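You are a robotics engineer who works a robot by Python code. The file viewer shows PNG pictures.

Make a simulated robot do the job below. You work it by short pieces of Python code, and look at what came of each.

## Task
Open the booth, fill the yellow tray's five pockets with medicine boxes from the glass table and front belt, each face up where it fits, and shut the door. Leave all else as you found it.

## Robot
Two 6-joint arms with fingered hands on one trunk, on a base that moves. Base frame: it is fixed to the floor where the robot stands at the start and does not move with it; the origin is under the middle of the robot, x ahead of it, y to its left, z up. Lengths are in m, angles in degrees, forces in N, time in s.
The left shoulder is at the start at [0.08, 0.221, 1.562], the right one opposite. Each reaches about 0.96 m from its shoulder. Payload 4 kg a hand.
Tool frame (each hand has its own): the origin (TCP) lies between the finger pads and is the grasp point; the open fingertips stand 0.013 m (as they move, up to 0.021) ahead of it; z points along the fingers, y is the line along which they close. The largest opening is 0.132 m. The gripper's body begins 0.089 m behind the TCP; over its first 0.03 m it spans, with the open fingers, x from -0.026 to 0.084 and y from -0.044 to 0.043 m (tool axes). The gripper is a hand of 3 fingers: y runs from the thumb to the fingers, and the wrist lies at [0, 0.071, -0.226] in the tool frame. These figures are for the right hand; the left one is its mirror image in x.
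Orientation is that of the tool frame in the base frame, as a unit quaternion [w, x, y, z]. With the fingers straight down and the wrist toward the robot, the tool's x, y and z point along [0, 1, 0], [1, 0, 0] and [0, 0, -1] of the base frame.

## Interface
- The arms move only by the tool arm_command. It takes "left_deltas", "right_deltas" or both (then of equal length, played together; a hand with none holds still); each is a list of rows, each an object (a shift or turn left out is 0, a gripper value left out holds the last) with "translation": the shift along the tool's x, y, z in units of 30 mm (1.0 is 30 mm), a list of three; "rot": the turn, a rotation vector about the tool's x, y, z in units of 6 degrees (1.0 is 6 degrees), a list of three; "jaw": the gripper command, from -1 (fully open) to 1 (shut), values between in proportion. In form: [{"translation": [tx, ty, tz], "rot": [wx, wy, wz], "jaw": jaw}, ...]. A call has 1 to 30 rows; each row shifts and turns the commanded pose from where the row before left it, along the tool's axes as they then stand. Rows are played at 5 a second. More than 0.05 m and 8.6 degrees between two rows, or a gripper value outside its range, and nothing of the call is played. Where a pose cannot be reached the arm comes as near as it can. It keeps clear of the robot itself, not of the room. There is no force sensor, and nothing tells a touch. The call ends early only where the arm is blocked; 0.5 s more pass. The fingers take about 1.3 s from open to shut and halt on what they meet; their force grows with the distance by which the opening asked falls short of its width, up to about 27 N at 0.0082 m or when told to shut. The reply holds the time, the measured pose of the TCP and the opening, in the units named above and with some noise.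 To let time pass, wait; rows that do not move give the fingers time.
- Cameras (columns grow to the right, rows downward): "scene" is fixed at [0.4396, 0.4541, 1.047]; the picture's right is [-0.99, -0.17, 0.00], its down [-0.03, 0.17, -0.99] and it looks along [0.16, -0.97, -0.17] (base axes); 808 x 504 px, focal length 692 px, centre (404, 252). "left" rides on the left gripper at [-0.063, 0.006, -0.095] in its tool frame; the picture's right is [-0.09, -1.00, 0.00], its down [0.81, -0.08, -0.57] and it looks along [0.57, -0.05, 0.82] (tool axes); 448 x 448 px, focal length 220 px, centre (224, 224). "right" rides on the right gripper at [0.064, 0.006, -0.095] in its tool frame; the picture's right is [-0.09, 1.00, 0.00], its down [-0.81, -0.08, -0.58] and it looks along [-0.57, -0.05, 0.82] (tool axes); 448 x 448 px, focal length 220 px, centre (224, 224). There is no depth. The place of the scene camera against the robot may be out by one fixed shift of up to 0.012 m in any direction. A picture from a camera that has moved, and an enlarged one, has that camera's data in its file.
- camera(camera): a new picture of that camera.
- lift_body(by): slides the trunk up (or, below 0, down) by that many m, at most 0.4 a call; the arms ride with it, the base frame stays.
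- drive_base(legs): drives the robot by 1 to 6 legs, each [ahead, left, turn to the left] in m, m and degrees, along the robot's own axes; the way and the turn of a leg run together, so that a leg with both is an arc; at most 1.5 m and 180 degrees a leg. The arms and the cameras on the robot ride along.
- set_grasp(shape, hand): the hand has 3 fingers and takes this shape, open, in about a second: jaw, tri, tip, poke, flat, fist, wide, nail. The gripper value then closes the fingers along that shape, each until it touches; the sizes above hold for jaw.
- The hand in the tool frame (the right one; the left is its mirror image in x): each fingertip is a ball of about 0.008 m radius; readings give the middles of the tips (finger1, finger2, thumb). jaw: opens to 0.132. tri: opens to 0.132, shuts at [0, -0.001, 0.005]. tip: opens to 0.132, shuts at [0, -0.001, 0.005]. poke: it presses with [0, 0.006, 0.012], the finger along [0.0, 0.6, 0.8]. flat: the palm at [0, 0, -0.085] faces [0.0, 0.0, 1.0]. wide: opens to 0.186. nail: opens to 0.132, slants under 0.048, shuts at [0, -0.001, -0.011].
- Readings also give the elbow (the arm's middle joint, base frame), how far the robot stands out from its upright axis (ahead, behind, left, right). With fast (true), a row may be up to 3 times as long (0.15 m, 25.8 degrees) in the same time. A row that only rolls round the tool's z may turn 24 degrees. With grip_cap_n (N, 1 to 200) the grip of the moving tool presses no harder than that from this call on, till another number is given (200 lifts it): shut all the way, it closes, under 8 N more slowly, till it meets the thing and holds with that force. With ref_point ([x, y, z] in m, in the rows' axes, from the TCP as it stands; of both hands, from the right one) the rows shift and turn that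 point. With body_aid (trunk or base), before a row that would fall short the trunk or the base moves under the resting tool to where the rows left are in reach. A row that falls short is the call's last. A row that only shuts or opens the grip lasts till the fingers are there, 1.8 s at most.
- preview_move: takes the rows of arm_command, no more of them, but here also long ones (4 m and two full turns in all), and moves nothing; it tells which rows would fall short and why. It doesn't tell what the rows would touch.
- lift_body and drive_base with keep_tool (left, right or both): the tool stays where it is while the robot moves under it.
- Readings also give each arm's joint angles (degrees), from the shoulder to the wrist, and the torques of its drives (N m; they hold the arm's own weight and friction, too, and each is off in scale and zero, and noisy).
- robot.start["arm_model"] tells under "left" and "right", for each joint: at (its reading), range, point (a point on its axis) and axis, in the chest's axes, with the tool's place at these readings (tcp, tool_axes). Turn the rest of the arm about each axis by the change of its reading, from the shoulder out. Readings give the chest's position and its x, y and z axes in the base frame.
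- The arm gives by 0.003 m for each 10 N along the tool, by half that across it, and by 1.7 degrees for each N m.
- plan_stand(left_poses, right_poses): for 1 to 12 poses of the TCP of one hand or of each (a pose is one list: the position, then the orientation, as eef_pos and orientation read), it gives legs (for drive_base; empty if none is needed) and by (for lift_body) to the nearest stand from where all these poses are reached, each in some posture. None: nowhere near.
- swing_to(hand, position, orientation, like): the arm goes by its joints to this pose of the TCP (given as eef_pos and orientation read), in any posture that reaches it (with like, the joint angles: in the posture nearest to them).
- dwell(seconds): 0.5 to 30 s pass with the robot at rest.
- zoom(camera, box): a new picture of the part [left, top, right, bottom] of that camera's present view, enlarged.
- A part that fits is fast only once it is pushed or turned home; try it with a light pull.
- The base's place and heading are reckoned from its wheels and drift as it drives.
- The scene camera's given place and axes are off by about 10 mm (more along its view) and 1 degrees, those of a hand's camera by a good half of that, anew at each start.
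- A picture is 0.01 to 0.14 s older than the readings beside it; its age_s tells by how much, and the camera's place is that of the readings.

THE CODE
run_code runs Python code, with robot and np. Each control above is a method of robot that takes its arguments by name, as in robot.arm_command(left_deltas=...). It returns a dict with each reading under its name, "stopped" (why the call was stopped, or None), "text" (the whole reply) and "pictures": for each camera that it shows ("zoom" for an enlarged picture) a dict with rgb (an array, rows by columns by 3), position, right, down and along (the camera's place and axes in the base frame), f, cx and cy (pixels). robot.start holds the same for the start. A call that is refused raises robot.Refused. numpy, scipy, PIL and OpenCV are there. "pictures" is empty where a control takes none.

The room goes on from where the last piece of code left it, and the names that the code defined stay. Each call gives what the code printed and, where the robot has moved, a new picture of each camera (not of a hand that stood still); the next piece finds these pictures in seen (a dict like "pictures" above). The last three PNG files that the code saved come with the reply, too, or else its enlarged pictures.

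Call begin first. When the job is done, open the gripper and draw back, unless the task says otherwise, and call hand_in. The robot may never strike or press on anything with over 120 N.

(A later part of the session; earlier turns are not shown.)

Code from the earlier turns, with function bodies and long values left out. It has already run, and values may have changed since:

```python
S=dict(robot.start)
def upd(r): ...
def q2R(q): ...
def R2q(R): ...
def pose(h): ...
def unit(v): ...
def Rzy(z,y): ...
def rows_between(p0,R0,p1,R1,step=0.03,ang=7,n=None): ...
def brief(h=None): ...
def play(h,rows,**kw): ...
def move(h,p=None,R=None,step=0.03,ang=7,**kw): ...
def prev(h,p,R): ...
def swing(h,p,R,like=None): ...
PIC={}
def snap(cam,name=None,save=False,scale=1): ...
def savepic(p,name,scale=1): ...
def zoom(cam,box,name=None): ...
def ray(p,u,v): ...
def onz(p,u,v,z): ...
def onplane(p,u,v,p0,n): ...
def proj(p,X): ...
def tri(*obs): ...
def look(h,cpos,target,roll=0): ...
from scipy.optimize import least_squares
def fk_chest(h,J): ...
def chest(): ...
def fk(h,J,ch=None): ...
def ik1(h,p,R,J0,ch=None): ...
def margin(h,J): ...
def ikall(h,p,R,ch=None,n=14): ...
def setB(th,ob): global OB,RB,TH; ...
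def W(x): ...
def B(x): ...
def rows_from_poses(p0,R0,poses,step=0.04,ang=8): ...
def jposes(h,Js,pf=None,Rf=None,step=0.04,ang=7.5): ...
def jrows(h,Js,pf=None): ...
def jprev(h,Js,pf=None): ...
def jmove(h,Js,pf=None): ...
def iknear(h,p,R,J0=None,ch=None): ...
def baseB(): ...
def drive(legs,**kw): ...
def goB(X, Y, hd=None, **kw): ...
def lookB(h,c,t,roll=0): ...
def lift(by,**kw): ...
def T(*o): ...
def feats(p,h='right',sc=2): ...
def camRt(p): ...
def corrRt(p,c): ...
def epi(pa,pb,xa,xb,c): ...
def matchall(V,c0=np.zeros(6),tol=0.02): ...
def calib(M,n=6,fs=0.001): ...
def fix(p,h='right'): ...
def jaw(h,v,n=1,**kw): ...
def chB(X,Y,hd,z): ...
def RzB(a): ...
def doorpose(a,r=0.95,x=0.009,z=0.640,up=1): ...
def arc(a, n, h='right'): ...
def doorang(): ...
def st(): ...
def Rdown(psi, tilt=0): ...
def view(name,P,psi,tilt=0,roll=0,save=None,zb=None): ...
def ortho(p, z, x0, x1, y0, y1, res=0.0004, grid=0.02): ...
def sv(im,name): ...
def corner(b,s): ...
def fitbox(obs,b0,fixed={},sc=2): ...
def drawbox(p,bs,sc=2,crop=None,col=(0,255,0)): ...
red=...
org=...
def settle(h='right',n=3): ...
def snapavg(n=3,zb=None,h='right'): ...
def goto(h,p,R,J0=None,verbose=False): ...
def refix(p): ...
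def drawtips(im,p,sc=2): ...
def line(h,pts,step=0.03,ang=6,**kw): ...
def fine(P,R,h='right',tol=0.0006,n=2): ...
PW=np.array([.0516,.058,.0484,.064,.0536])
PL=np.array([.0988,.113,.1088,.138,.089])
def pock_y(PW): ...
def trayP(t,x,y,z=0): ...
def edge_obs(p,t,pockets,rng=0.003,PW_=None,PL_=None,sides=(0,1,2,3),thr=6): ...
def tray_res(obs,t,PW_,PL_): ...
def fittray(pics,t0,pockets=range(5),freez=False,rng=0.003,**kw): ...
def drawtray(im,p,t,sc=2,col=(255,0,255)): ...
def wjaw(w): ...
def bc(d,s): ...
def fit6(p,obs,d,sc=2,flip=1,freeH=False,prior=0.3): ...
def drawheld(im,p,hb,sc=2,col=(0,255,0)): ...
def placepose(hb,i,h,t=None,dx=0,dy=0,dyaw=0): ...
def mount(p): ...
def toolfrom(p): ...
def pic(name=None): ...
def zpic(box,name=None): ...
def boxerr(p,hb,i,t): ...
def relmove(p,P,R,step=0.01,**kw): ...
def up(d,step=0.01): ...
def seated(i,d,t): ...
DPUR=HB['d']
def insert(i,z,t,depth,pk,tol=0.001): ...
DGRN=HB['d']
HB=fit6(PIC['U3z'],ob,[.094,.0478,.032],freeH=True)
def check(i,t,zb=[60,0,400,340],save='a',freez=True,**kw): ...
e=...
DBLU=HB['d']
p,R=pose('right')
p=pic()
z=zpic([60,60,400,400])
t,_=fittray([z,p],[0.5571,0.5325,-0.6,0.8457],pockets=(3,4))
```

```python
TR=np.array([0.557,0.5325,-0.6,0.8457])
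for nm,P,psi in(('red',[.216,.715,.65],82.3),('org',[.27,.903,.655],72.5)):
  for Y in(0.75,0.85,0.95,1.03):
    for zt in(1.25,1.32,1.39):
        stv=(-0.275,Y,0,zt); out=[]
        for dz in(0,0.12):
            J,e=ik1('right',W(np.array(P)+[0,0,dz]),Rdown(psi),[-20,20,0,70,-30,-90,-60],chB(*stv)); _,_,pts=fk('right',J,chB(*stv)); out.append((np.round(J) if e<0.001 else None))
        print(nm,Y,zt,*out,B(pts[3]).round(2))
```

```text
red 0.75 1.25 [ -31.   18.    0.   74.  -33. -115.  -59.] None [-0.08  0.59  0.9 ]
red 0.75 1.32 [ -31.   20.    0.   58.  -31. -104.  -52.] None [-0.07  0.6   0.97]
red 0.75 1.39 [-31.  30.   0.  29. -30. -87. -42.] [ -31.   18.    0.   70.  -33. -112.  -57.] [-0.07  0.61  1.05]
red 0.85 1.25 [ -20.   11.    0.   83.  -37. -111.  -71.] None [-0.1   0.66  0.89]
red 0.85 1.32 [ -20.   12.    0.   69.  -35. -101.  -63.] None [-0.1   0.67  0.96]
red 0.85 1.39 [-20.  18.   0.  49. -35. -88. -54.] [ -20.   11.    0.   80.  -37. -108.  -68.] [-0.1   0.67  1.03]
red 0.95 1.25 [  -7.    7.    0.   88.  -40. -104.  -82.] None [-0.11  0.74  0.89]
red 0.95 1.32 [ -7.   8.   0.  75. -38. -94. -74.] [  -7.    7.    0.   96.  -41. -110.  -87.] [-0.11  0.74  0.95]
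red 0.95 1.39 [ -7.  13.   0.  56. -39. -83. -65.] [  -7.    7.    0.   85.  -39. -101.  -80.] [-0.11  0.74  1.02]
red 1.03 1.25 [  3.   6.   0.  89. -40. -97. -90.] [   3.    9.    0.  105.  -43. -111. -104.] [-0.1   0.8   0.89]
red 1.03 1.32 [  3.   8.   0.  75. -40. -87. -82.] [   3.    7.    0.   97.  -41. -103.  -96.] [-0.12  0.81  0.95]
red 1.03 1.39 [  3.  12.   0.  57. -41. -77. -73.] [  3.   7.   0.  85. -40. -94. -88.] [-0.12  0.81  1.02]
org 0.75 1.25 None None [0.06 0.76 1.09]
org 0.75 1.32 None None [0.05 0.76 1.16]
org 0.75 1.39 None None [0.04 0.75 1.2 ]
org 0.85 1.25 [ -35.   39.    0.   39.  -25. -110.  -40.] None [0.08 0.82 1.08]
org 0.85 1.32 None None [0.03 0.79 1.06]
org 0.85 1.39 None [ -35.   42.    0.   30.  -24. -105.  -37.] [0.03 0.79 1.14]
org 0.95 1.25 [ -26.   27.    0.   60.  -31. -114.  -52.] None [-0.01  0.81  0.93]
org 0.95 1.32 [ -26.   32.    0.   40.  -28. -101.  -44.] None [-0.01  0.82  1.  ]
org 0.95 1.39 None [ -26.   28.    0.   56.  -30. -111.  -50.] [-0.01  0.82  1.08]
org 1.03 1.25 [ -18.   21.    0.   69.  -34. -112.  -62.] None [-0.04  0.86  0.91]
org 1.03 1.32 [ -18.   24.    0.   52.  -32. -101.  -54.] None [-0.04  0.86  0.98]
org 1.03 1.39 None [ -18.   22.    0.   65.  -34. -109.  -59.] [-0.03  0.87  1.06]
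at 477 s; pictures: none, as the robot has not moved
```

```python
line('right',[([0.45,0.44,0.97],Rdown(175)),([0.33,0.42,0.92],Rdown(160)),([0.27,0.36,0.85],Rdown(135))])
upd(robot.set_grasp(shape='wide',hand='right'))
for v in(-0.8,-0.6,-0.4,-0.3,-1):
    jaw('right',v,2); print(v,S['right_opening'],S['right_fingertips'])
lift(0.13)
goB(-0.30,0.45); goB(-0.30,0.86)
line('right',[([0.20,0.72,0.86],Rdown(110)),([0.17,0.715,0.76],Rdown(90))]); brief('right')
p=pic('D4'); sv(drawbox(p,[red,org]),'a')
```

```text
-0.8 0.1684 [[0.0122, 0.0915, -0.0062], [-0.0119, 0.0924, -0.0055], [-0.0003, -0.0936, -0.0086]]
-0.6 0.1502 [[0.0123, 0.0804, 0.0004], [-0.0121, 0.081, 0.0009], [0.0, -0.0835, -0.001]]
-0.4 0.1302 [[0.0116, 0.074, 0.005], [-0.012, 0.0726, 0.0047], [0.0, -0.0732, 0.0036]]
-0.3 0.1192 [[0.0122, 0.0685, 0.0047], [-0.0114, 0.0683, 0.0051], [-0.0002, -0.0695, 0.004]]
-1 0.1825 [[0.0134, 0.1027, -0.0133], [-0.0115, 0.0999, -0.0106], [0.0005, -0.0997, -0.0132]]
baseB [-0.2981  0.4475  0.17  ]
baseB [-0.2931  0.8693 -0.23  ]
right pos [1.1992, -0.4164, 0.759] q [0.002, 0.34, 0.941, 0.001] open 0.1825 J [-19.8, 4.0, 0.0, 92.3, -39.1, -107.1, -78.6] elb [0.9192, -0.2411, 0.9876]
t 498.2 base [0.9417, -0.0023, -40.0] chest [0.9428, -0.0014, 1.3565] stopped None
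at 499 s; pictures: scene, right, left, a.png
```

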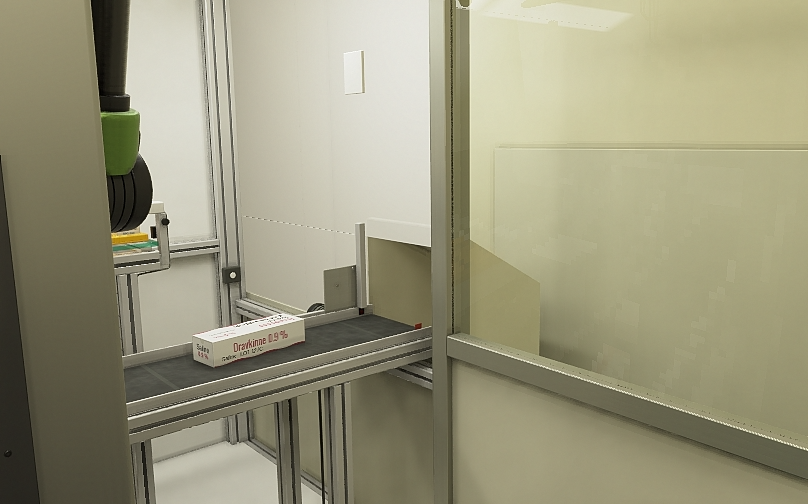

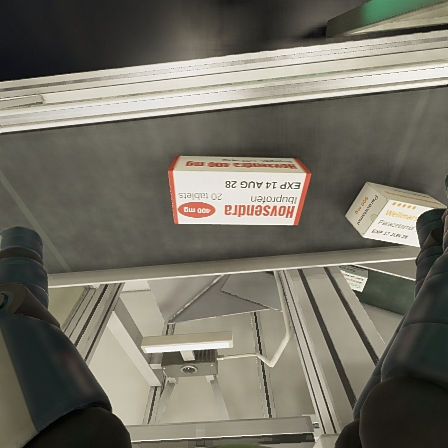

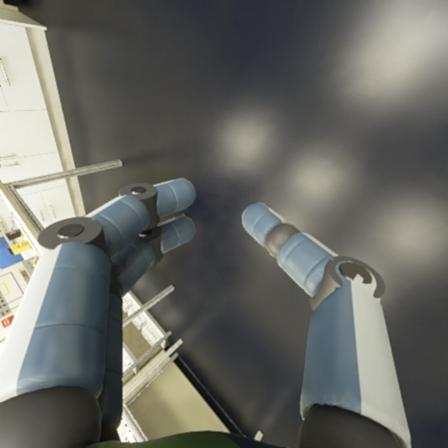

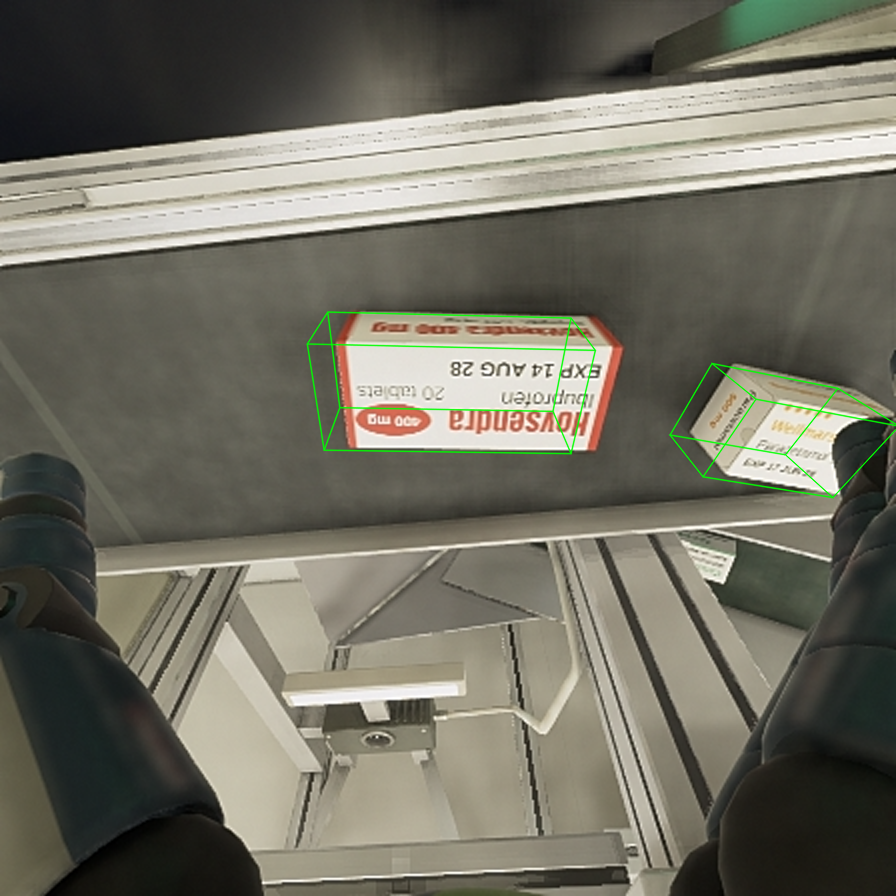

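```python
D4=PIC['D4']
o=[(D4,(-1,1,1),335,341),(D4,(1,1,1),622,348),(D4,(1,-1,1),595,451),(D4,(-1,-1,1),349,448),(D4,(-1,1,0),354,313),(D4,(1,1,0),598,317)]
fitbox(o,red,{6:0.619}); red=fitbox(o,red,{3:0.1335})
jaw('right',-0.68,2); print(S['right_opening'])
Rg=Rdown(red[2]); p=pic(); relmove(p,[red[0],red[1],0.70],Rg)
p=pic('D5'); sv(drawtips(drawbox(p,[red]),p),'a'); print(B(p['tool'][0])); brief('right')
```

```text
c 0.2169 0.7282 yaw 82.4 L 0.1340 W 0.0599 zt 0.6613 zb 0.6190 H 0.0423 rms px 1.12
c 0.2165 0.7282 yaw 82.4 L 0.1335 W 0.0597 zt 0.6621 zb 0.6199 H 0.0422 rms px 1.12
0.155
[0.2145 0.7264 0.7005]
right pos [1.2402, -0.4363, 0.7012] q [-0.002, 0.401, 0.916, -0.002] open 0.155 J [-18.9, 14.1, 0.0, 69.2, -36.3, -101.3, -65.4] elb [0.979, -0.2688, 1.0014]
t 504.0 base [0.9417, -0.0023, -40.0] chest [0.9433, -0.0016, 1.3565] stopped None
at 504 s; pictures: scene, right, a.png
```

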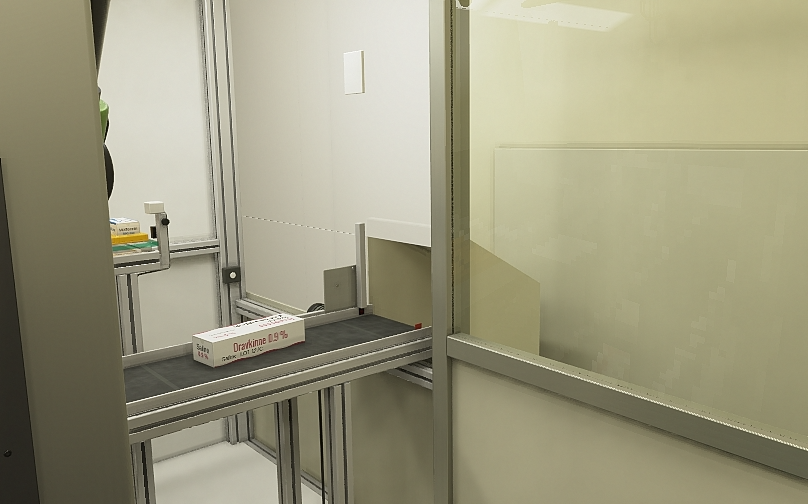

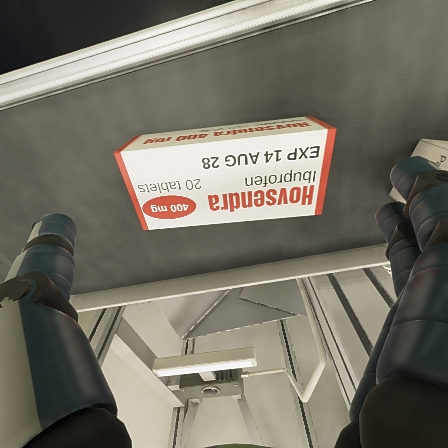

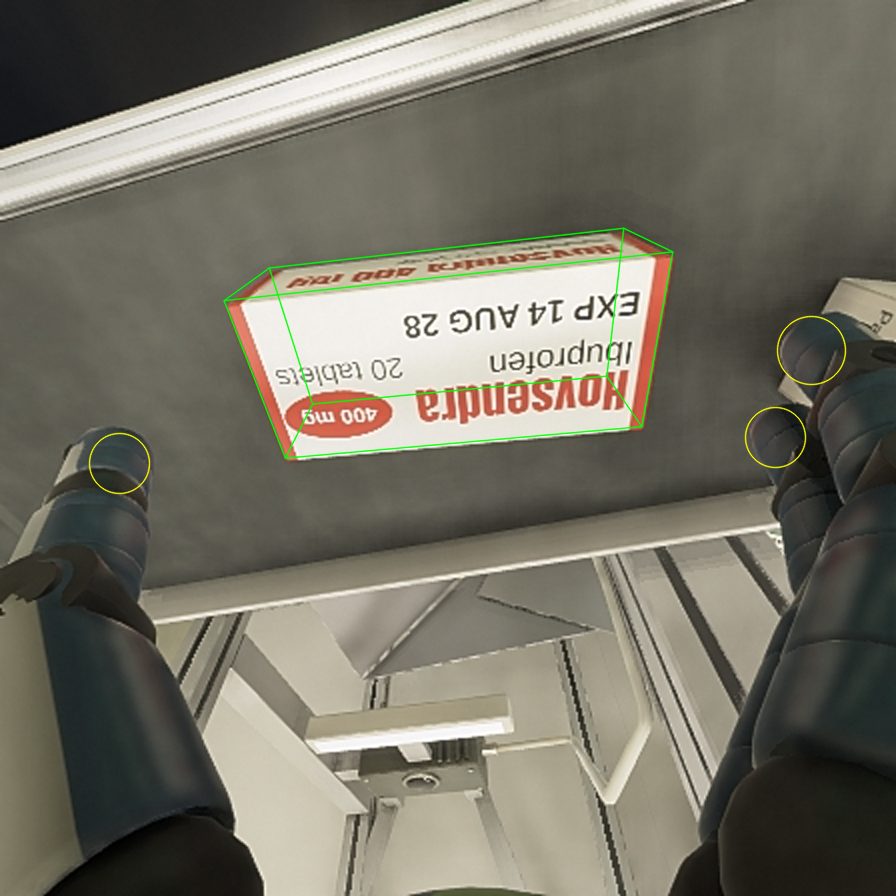

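```python
relmove(p,[red[0],red[1],0.6575],Rg)
p=pic(); print(B(p['tool'][0]))
jaw('right',1,3,grip_cap_n=9); print(S['right_opening'],S['right_fingertips'])
up(0.02,0.007); up(0.05,0.015); print(S['right_opening'])
p=pic('D6'); z=zpic([70,70,390,390],'D6z'); savepic(z,'a',2)
```

```text
[0.2166 0.7282 0.6564]
0.1333 [[0.012, 0.0709, 0.0055], [-0.0118, 0.0707, 0.006], [-0.0002, -0.0774, 0.0036]]
0.1309
at 511 s; pictures: scene, right, a.png
```

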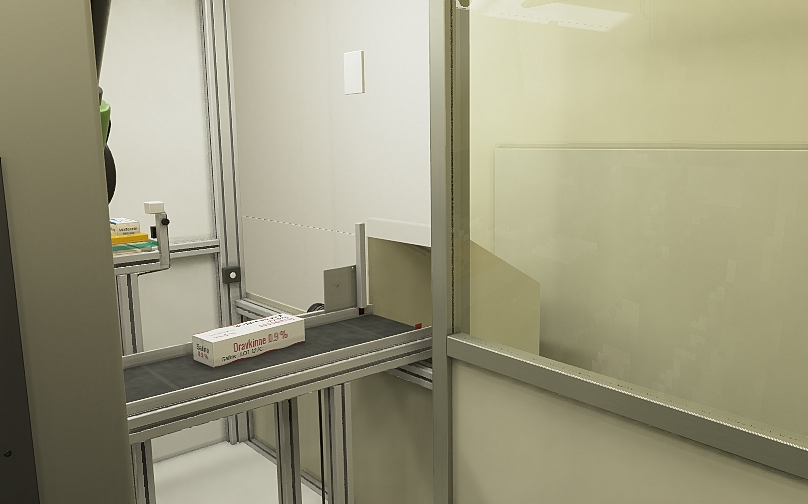

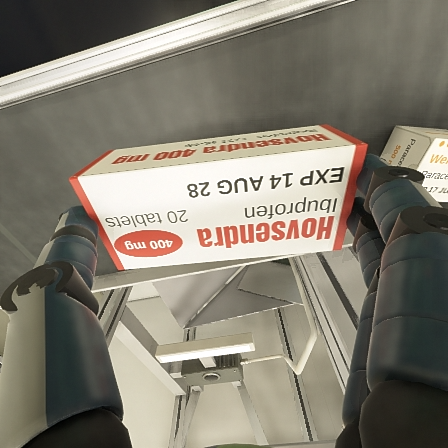

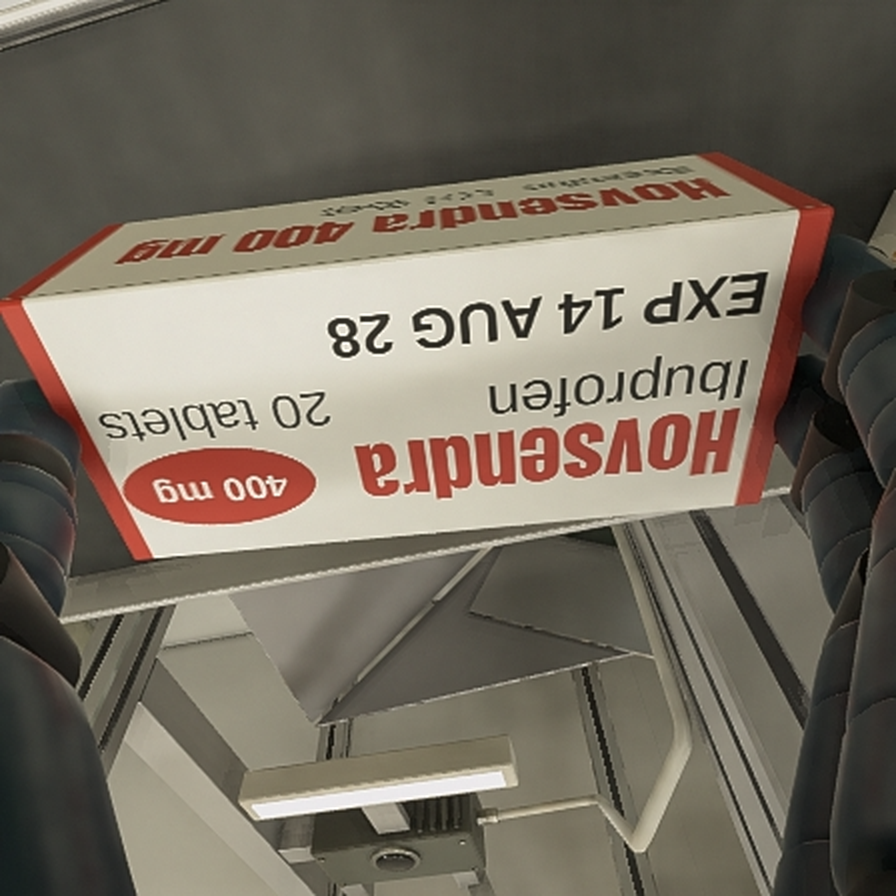

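```python
ob=[((1,-1,1),-3,302),((-1,-1,1),833,207),((-1,1,1),759,504),((1,1,1),137,560),((1,-1,0),106,226),((-1,-1,0),720,152)]
HB=fit6(PIC['D6z'],ob,[.134,.060,.042],freeH=True)
ok=line('right',[([0.21,0.725,0.80],Rdown(105)),([0.22,0.72,0.90],Rdown(135)),([0.24,0.76,0.94],Rdown(155))],ang=5)
if ok:
    goB(-0.295,0.60); goB(-0.25,0.60); lift(-0.13); print(B(pose('right')[0]),S['right_opening'])
    P,R=placepose(HB,3,0.055,t=TR); print(P)
    ok=line('right',[([0.31,0.52,0.88],Rdown(168)),([0.38,0.56,0.965],Rdown(177)),(P+[0,0,0.02],R),(P,R)]); brief('right')
    p=pic(); z=zpic([40,0,420,380]); sv(drawtray(drawheld(drawbox(z,[]),z,HB),z,TR),'a')
```

```text
bottom centre from TCP (L,W,up) mm [  1.3   2.2 -41.9] rot deg [0.45 0.01 0.28] dims [0.134  0.06   0.0432] rms 0.84
baseB [-0.2972  0.5906 -0.33  ]
baseB [-0.2456  0.5975 -0.23  ]
[0.2855 0.4879 0.8123] 0.134
[0.5563 0.5948 0.9426]
right pos [1.4209, -0.7568, 0.9408] q [-0.003, -0.417, 0.909, -0.001] open 0.134 J [-18.9, 64.0, 0.0, 44.2, -13.5, -70.3, -160.5] elb [1.0514, -0.5853, 1.1002]
t 524.1 base [0.8043, -0.2416, -40.0] chest [0.8053, -0.2397, 1.2277] stopped None
at 525 s; pictures: scene, right, left, a.png
```

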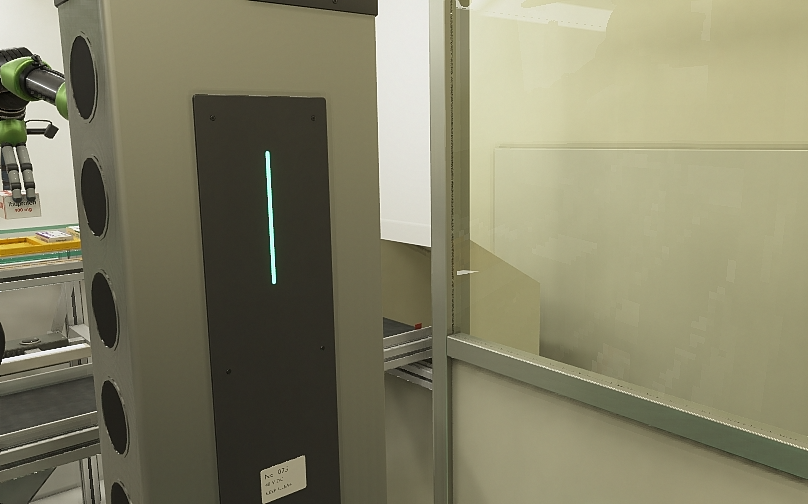

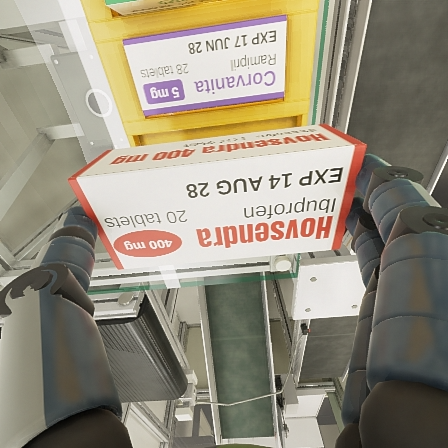

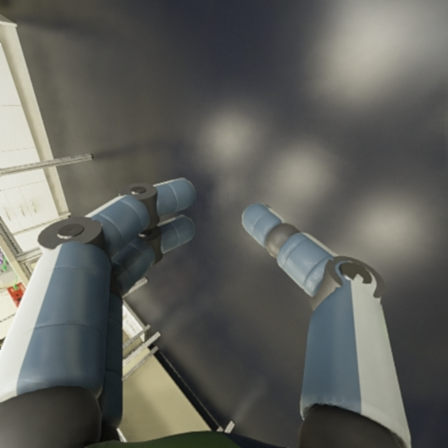

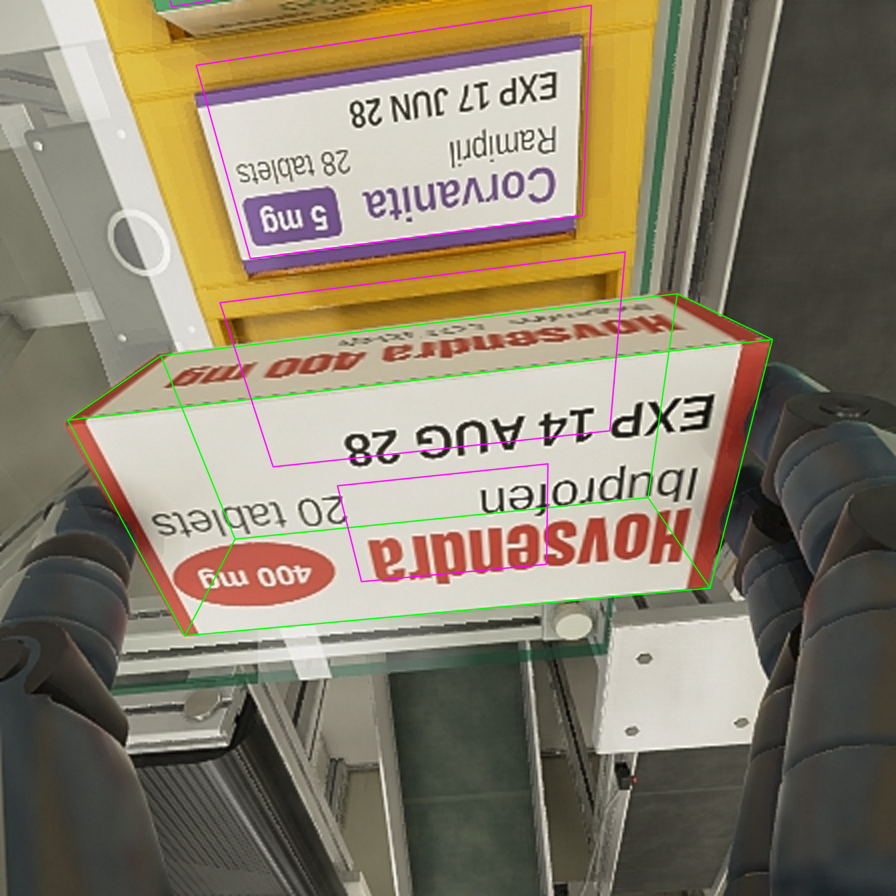

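```python
def tray_from_corners(p,pts,t0,sc=2):
    ys=pock_y(PW)
    f=lambda x: np.concatenate([proj(p,W(trayP(np.r_[x,t0[3]],a*PL[i]/2,ys[i]+b*PW[i]/2)))*sc-[u,v] for i,a,b,u,v in pts])
    s=least_squares(f,np.array(t0[:3],float),x_scale=[.001,.001,.3]); t=np.r_[s.x,t0[3]]; print('manual',t,s.fun.round(1)); return t
t=tray_from_corners(z,[(3,1,-1,222,318),(3,-1,-1,621,269)],TR)
line('right',[([0.53,0.675,0.94],R)]); brief('right')
p=pic(); z=zpic([60,0,400,340]); t,_=fittray([z,p],t,pockets=(3,4)); sv(drawtray(drawheld(drawbox(z,[]),z,HB),z,t),'a'); TRr=t.copy()
```

```text
manual [ 0.558   0.5375 -0.6564  0.8457] [ 0.1 -0.  -0.1 -0. ]
right pos [1.4463, -0.6782, 0.9392] q [-0.003, -0.417, 0.909, -0.002] open 0.1339 J [-25.8, 64.1, 0.0, 43.9, -17.8, -71.7, -153.6] elb [1.0669, -0.5454, 1.0977]
t 526.5 base [0.8043, -0.2416, -40.0] chest [0.8055, -0.2393, 1.2277] stopped None
tray [ 0.5602  0.5377 -0.591   0.8457] n 79 med 0.00046 by side [(11, 0.6), (12, 0.5), (26, 0.6), (30, 0.3)]
at 527 s; pictures: scene, right, a.png
```

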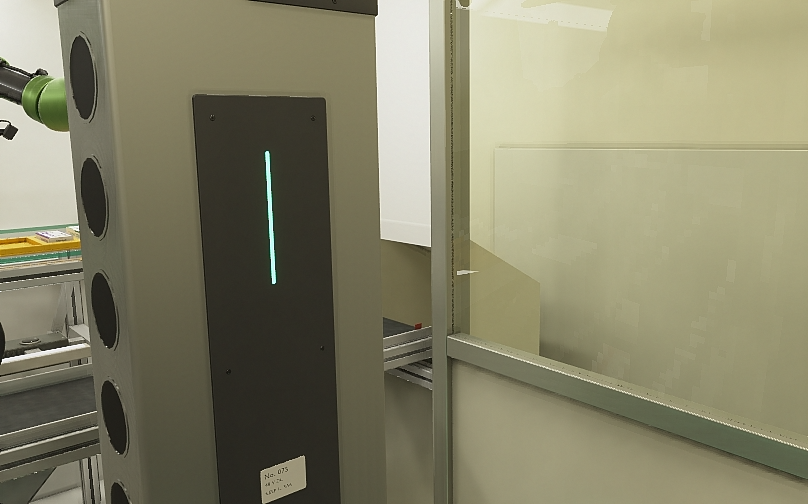

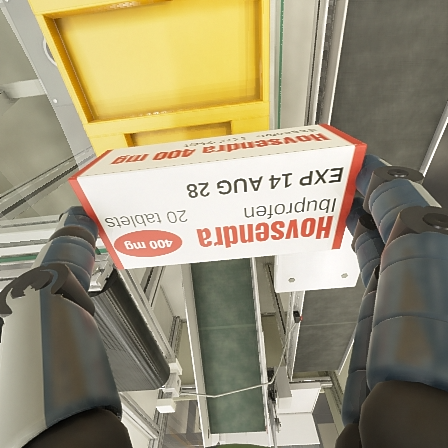

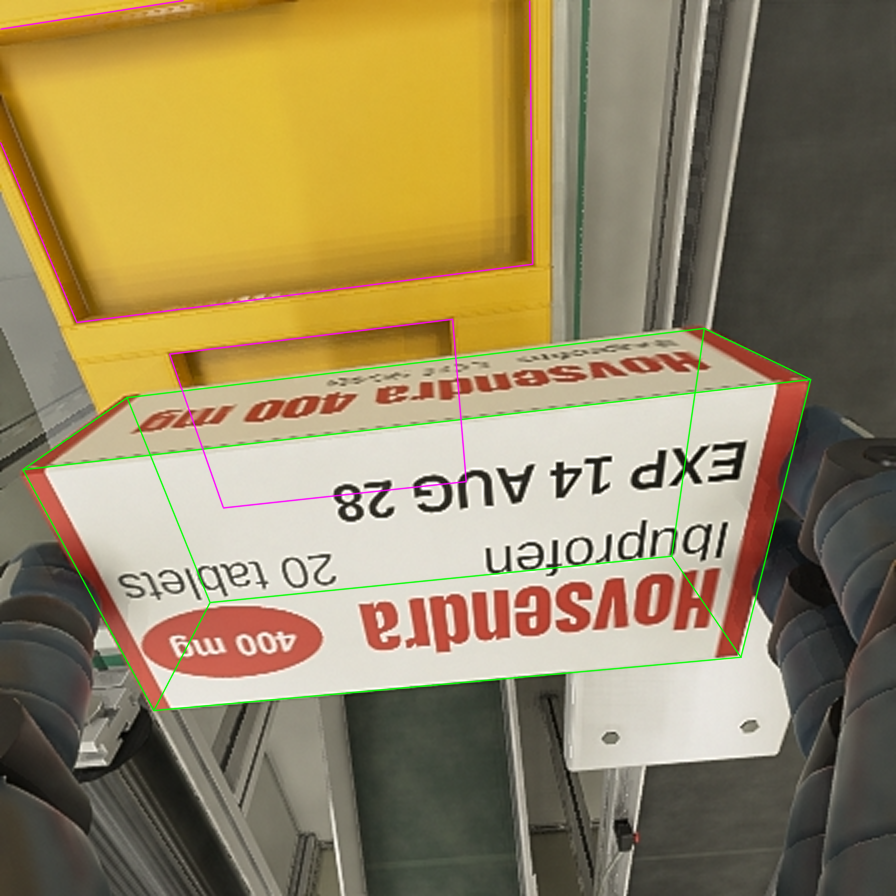

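```python
t=np.array([0.559,0.5376,-0.6,0.8457])
P,R=placepose(HB,3,0.045,t); relmove(z,P,R,step=0.02); p=pic()
relmove(p,*placepose(HB,3,0.008,t,dy=0.001))
p=pic(); z=zpic([80,20,360,300]); sv(drawtray(drawheld(drawbox(z,[]),z,HB),z,t),'a'); savepic(z,'b',2); boxerr(z,HB,3,t)
```

```text
box vs pocket mm [ 1.8  0.4 10.4] deg [ 0.22 -0.15 -0.01]
at 531 s; pictures: scene, right, a.png, b.png
```

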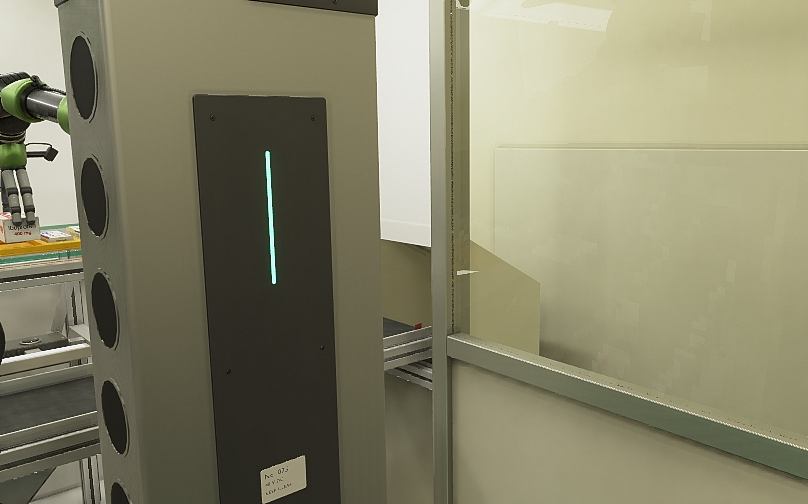

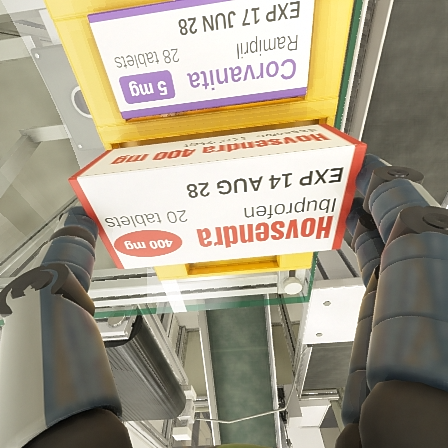

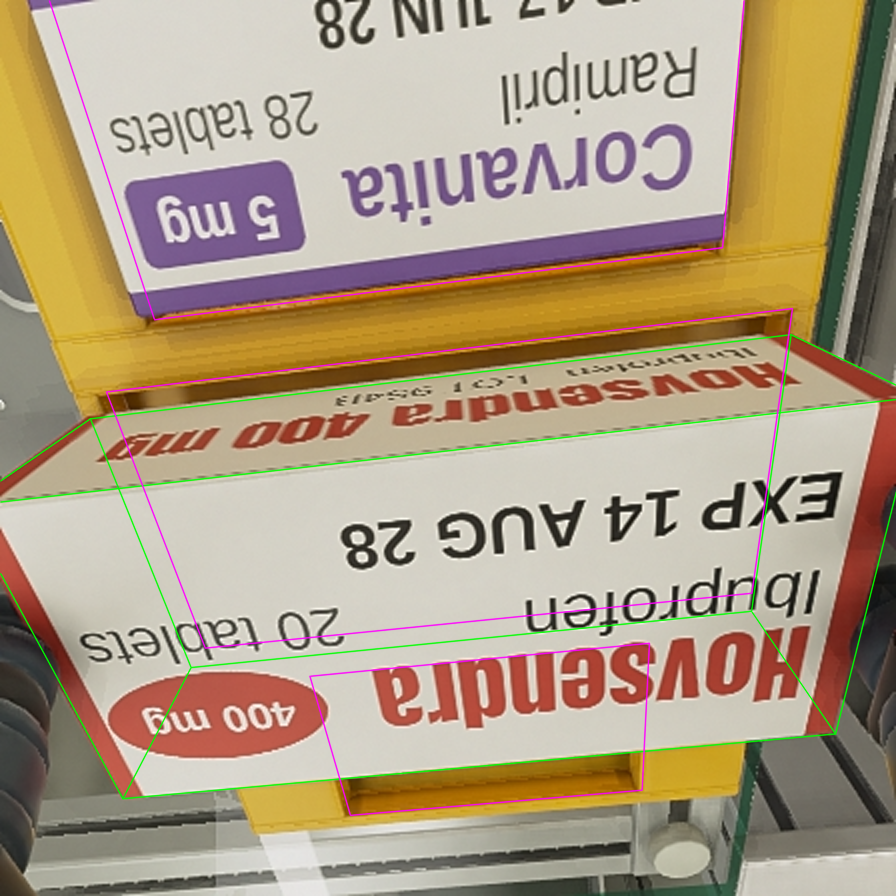

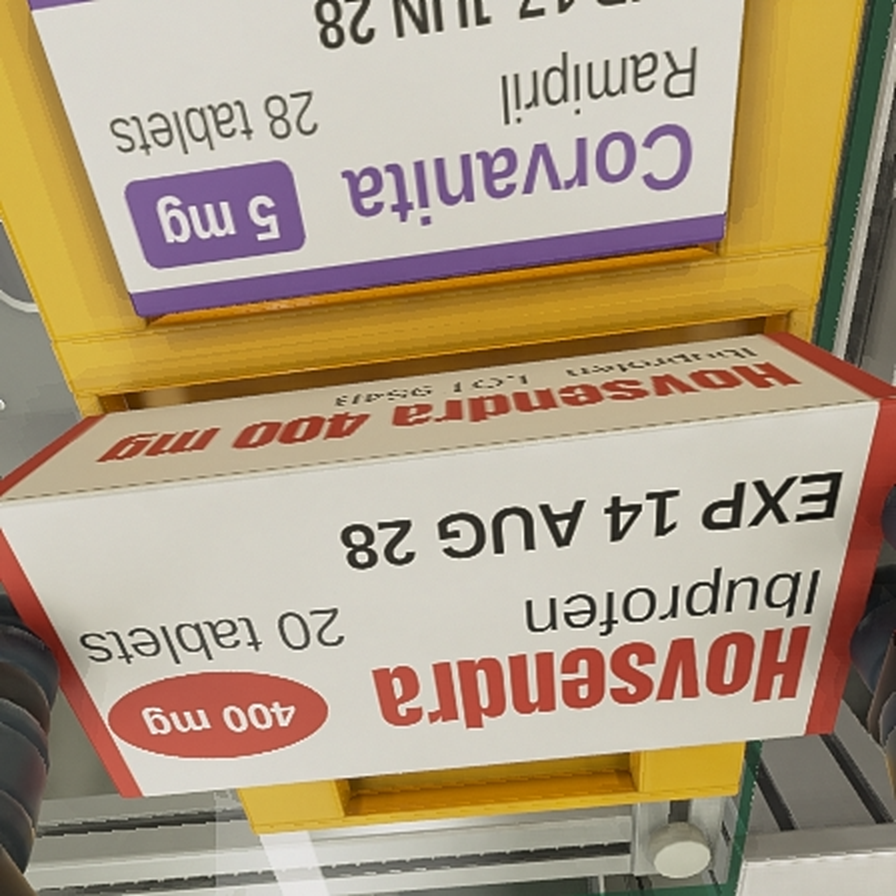

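```python
t=tray_from_corners(z,[(3,1,-1,100,396),(3,-1,-1,789,313),(4,1,1,345,816),(4,-1,1,641,791)],t); boxerr(z,HB,3,t)
relmove(z,*placepose(HB,3,0.003,t),step=0.004)
p=pic(); z=zpic([80,20,360,300]); sv(drawtray(drawheld(drawbox(z,[]),z,HB),z,t),'a'); savepic(z,'b',2); boxerr(z,HB,3,t)
```

```text
manual [ 0.56    0.5381 -0.6306  0.8457] [ 2.5 -1.2 -2.2 -0.9  2.3  0.7 -2.5  0.7]
box vs pocket mm [ 0.8 -0.  10.4] deg [ 0.22 -0.15  0.02]
box vs pocket mm [0.3 0.5 3.4] deg [ 0.24 -0.13 -0.02]
at 532 s; pictures: scene, right, a.png, b.png
```

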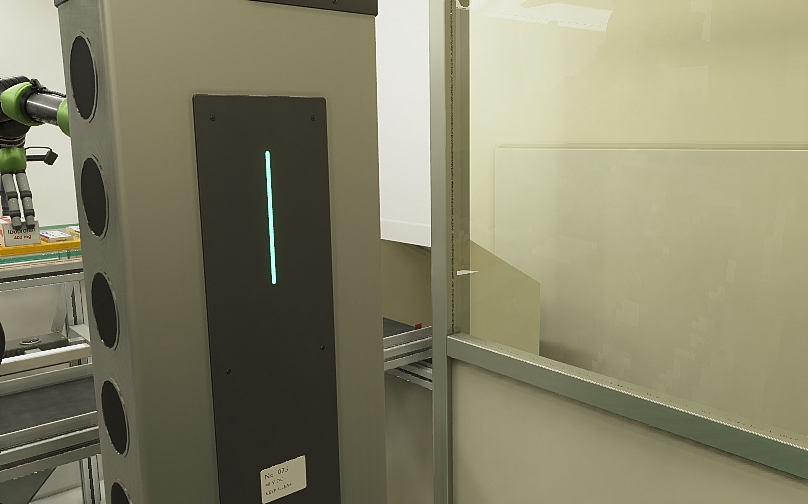

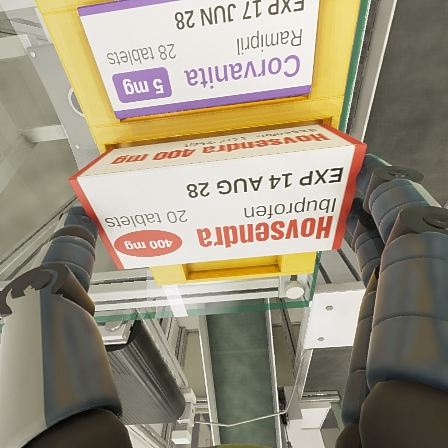

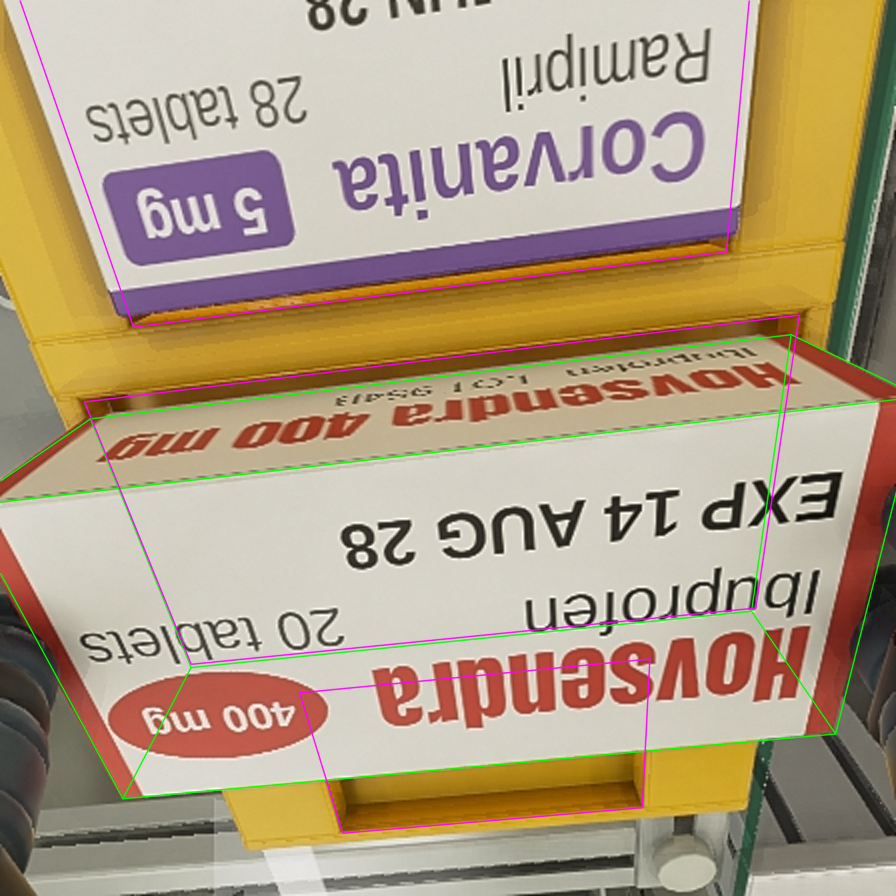

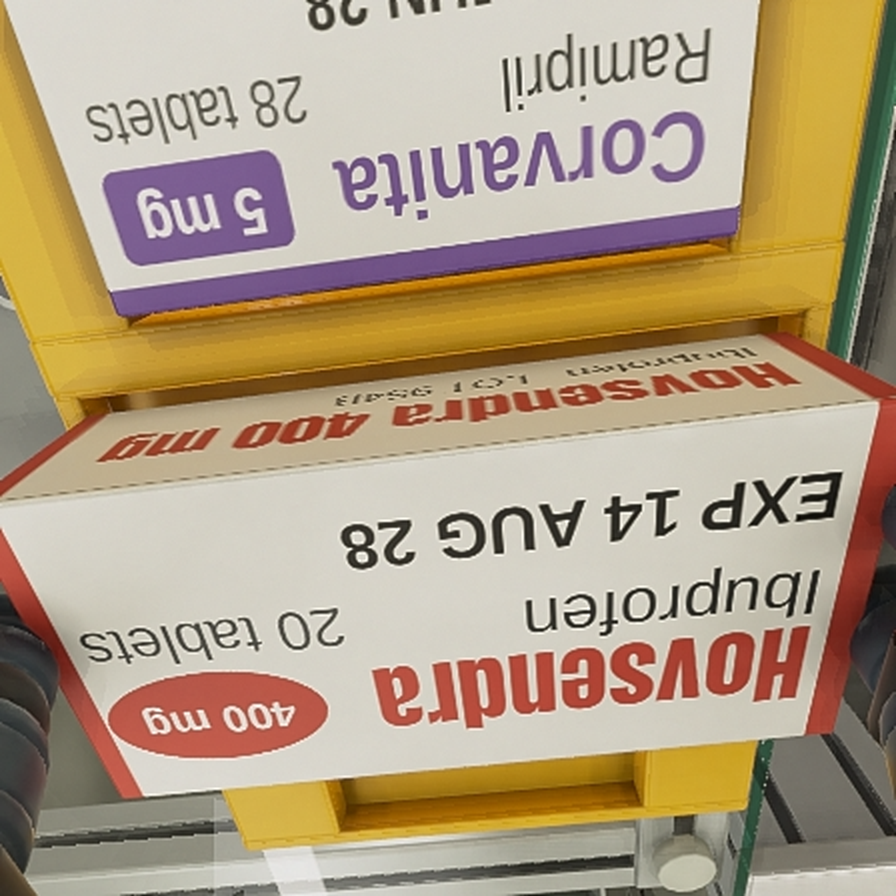

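```python
def tray_from_corners(p,pts,t0,sc=2,freez=False):
    ys=pock_y(PW); n=4 if freez else 3; t0=np.array(t0,float)
    f=lambda x: np.concatenate([proj(p,W(trayP(np.r_[x,t0[n:]],a*PL[i]/2,ys[i]+b*PW[i]/2)))*sc-[u,v] for i,a,b,u,v in pts])
    s=least_squares(f,t0[:n],x_scale=[.001,.001,.3,.001][:n]); t=np.r_[s.x,t0[n:]]; print('manual',t,s.fun.round(1)); return t
t=tray_from_corners(z,[(3,1,-1,80,400),(3,-1,-1,804,311),(4,1,1,340,830),(4,-1,1,641,805)],t,freez=True); e=boxerr(z,HB,3,t)
relmove(z,*placepose(HB,3,0.002,t),step=0.004)
up(-0.005,0.003)
p=pic(); z=zpic([80,20,360,300]); savepic(z,'a',2); boxerr(z,HB,3,t); print(S['right_joint torques'])
```

```text
manual [ 0.5599  0.5371 -0.7269  0.8463] [ 1.1 -2.8 -2.6 -0.2  1.2  2.5  1.2  2.1]
box vs pocket mm [0.3 1.5 2.9] deg [ 0.24 -0.13  0.08]
box vs pocket mm [-0.1  0.2 -1.5] deg [-0.16  0.12  0.12]
[1.0, 16.59, -0.09, 5.28, -0.69, 0.14, -0.19]
at 533 s; pictures: scene, right, a.png
```

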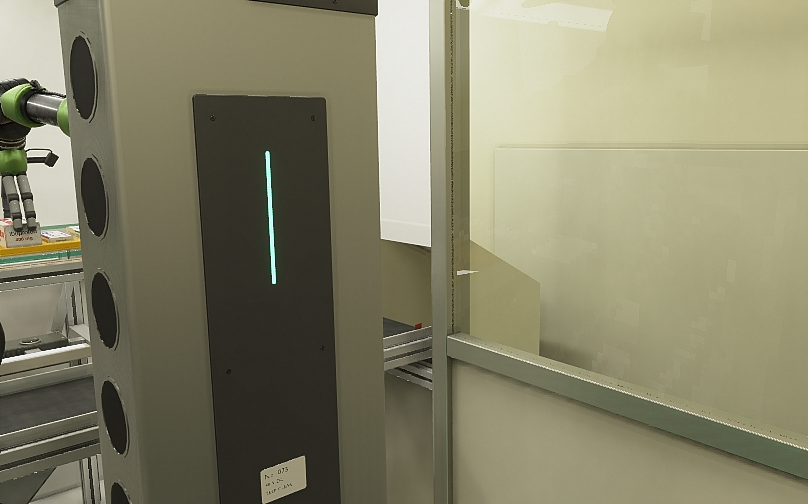

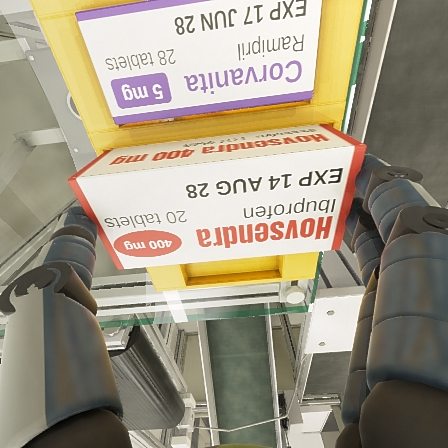

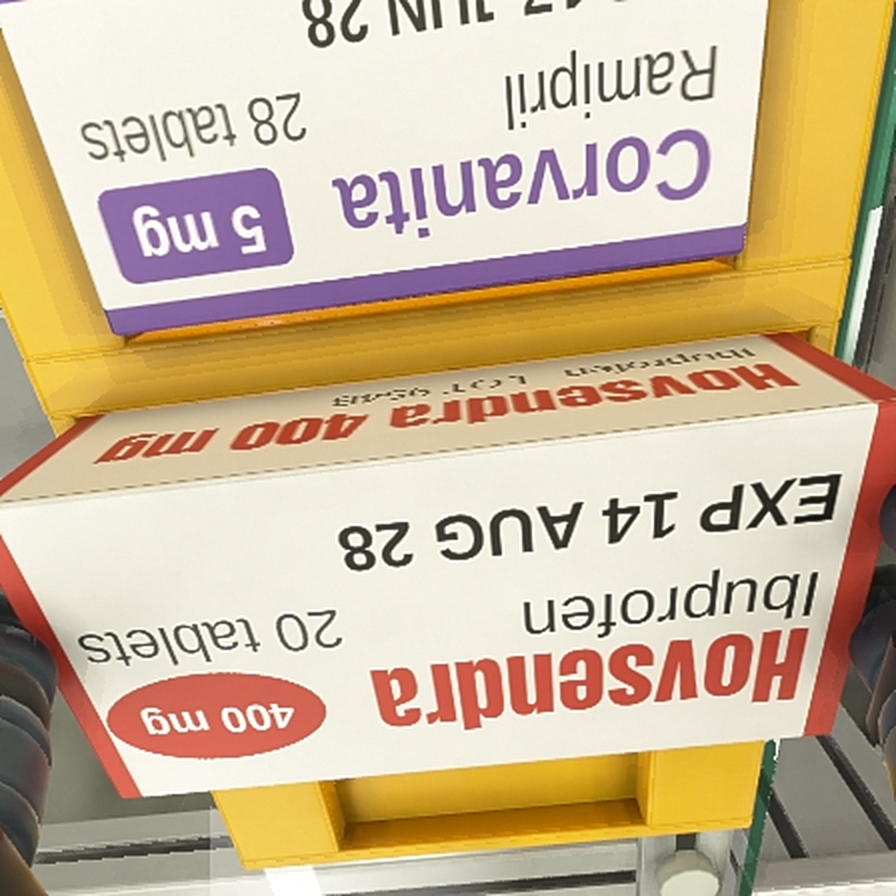

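```python
up(0.004,0.002)
p=pic(); z=zpic([80,20,360,300]); savepic(z,'a',2); boxerr(z,HB,3,t); print(S['right_joint torques'])
z2=zpic([280,95,355,170]); savepic(z2,'b',2); z3=zpic([70,115,145,190]); savepic(z3,'c',2)
```

```text
box vs pocket mm [ 1.  -1.6  0.8] deg [-0.23  0.25  0.12]
[-0.03, 18.82, -0.13, 6.05, -0.23, 0.4, -0.05]
at 535 s; pictures: scene, a.png, b.png, c.png
```

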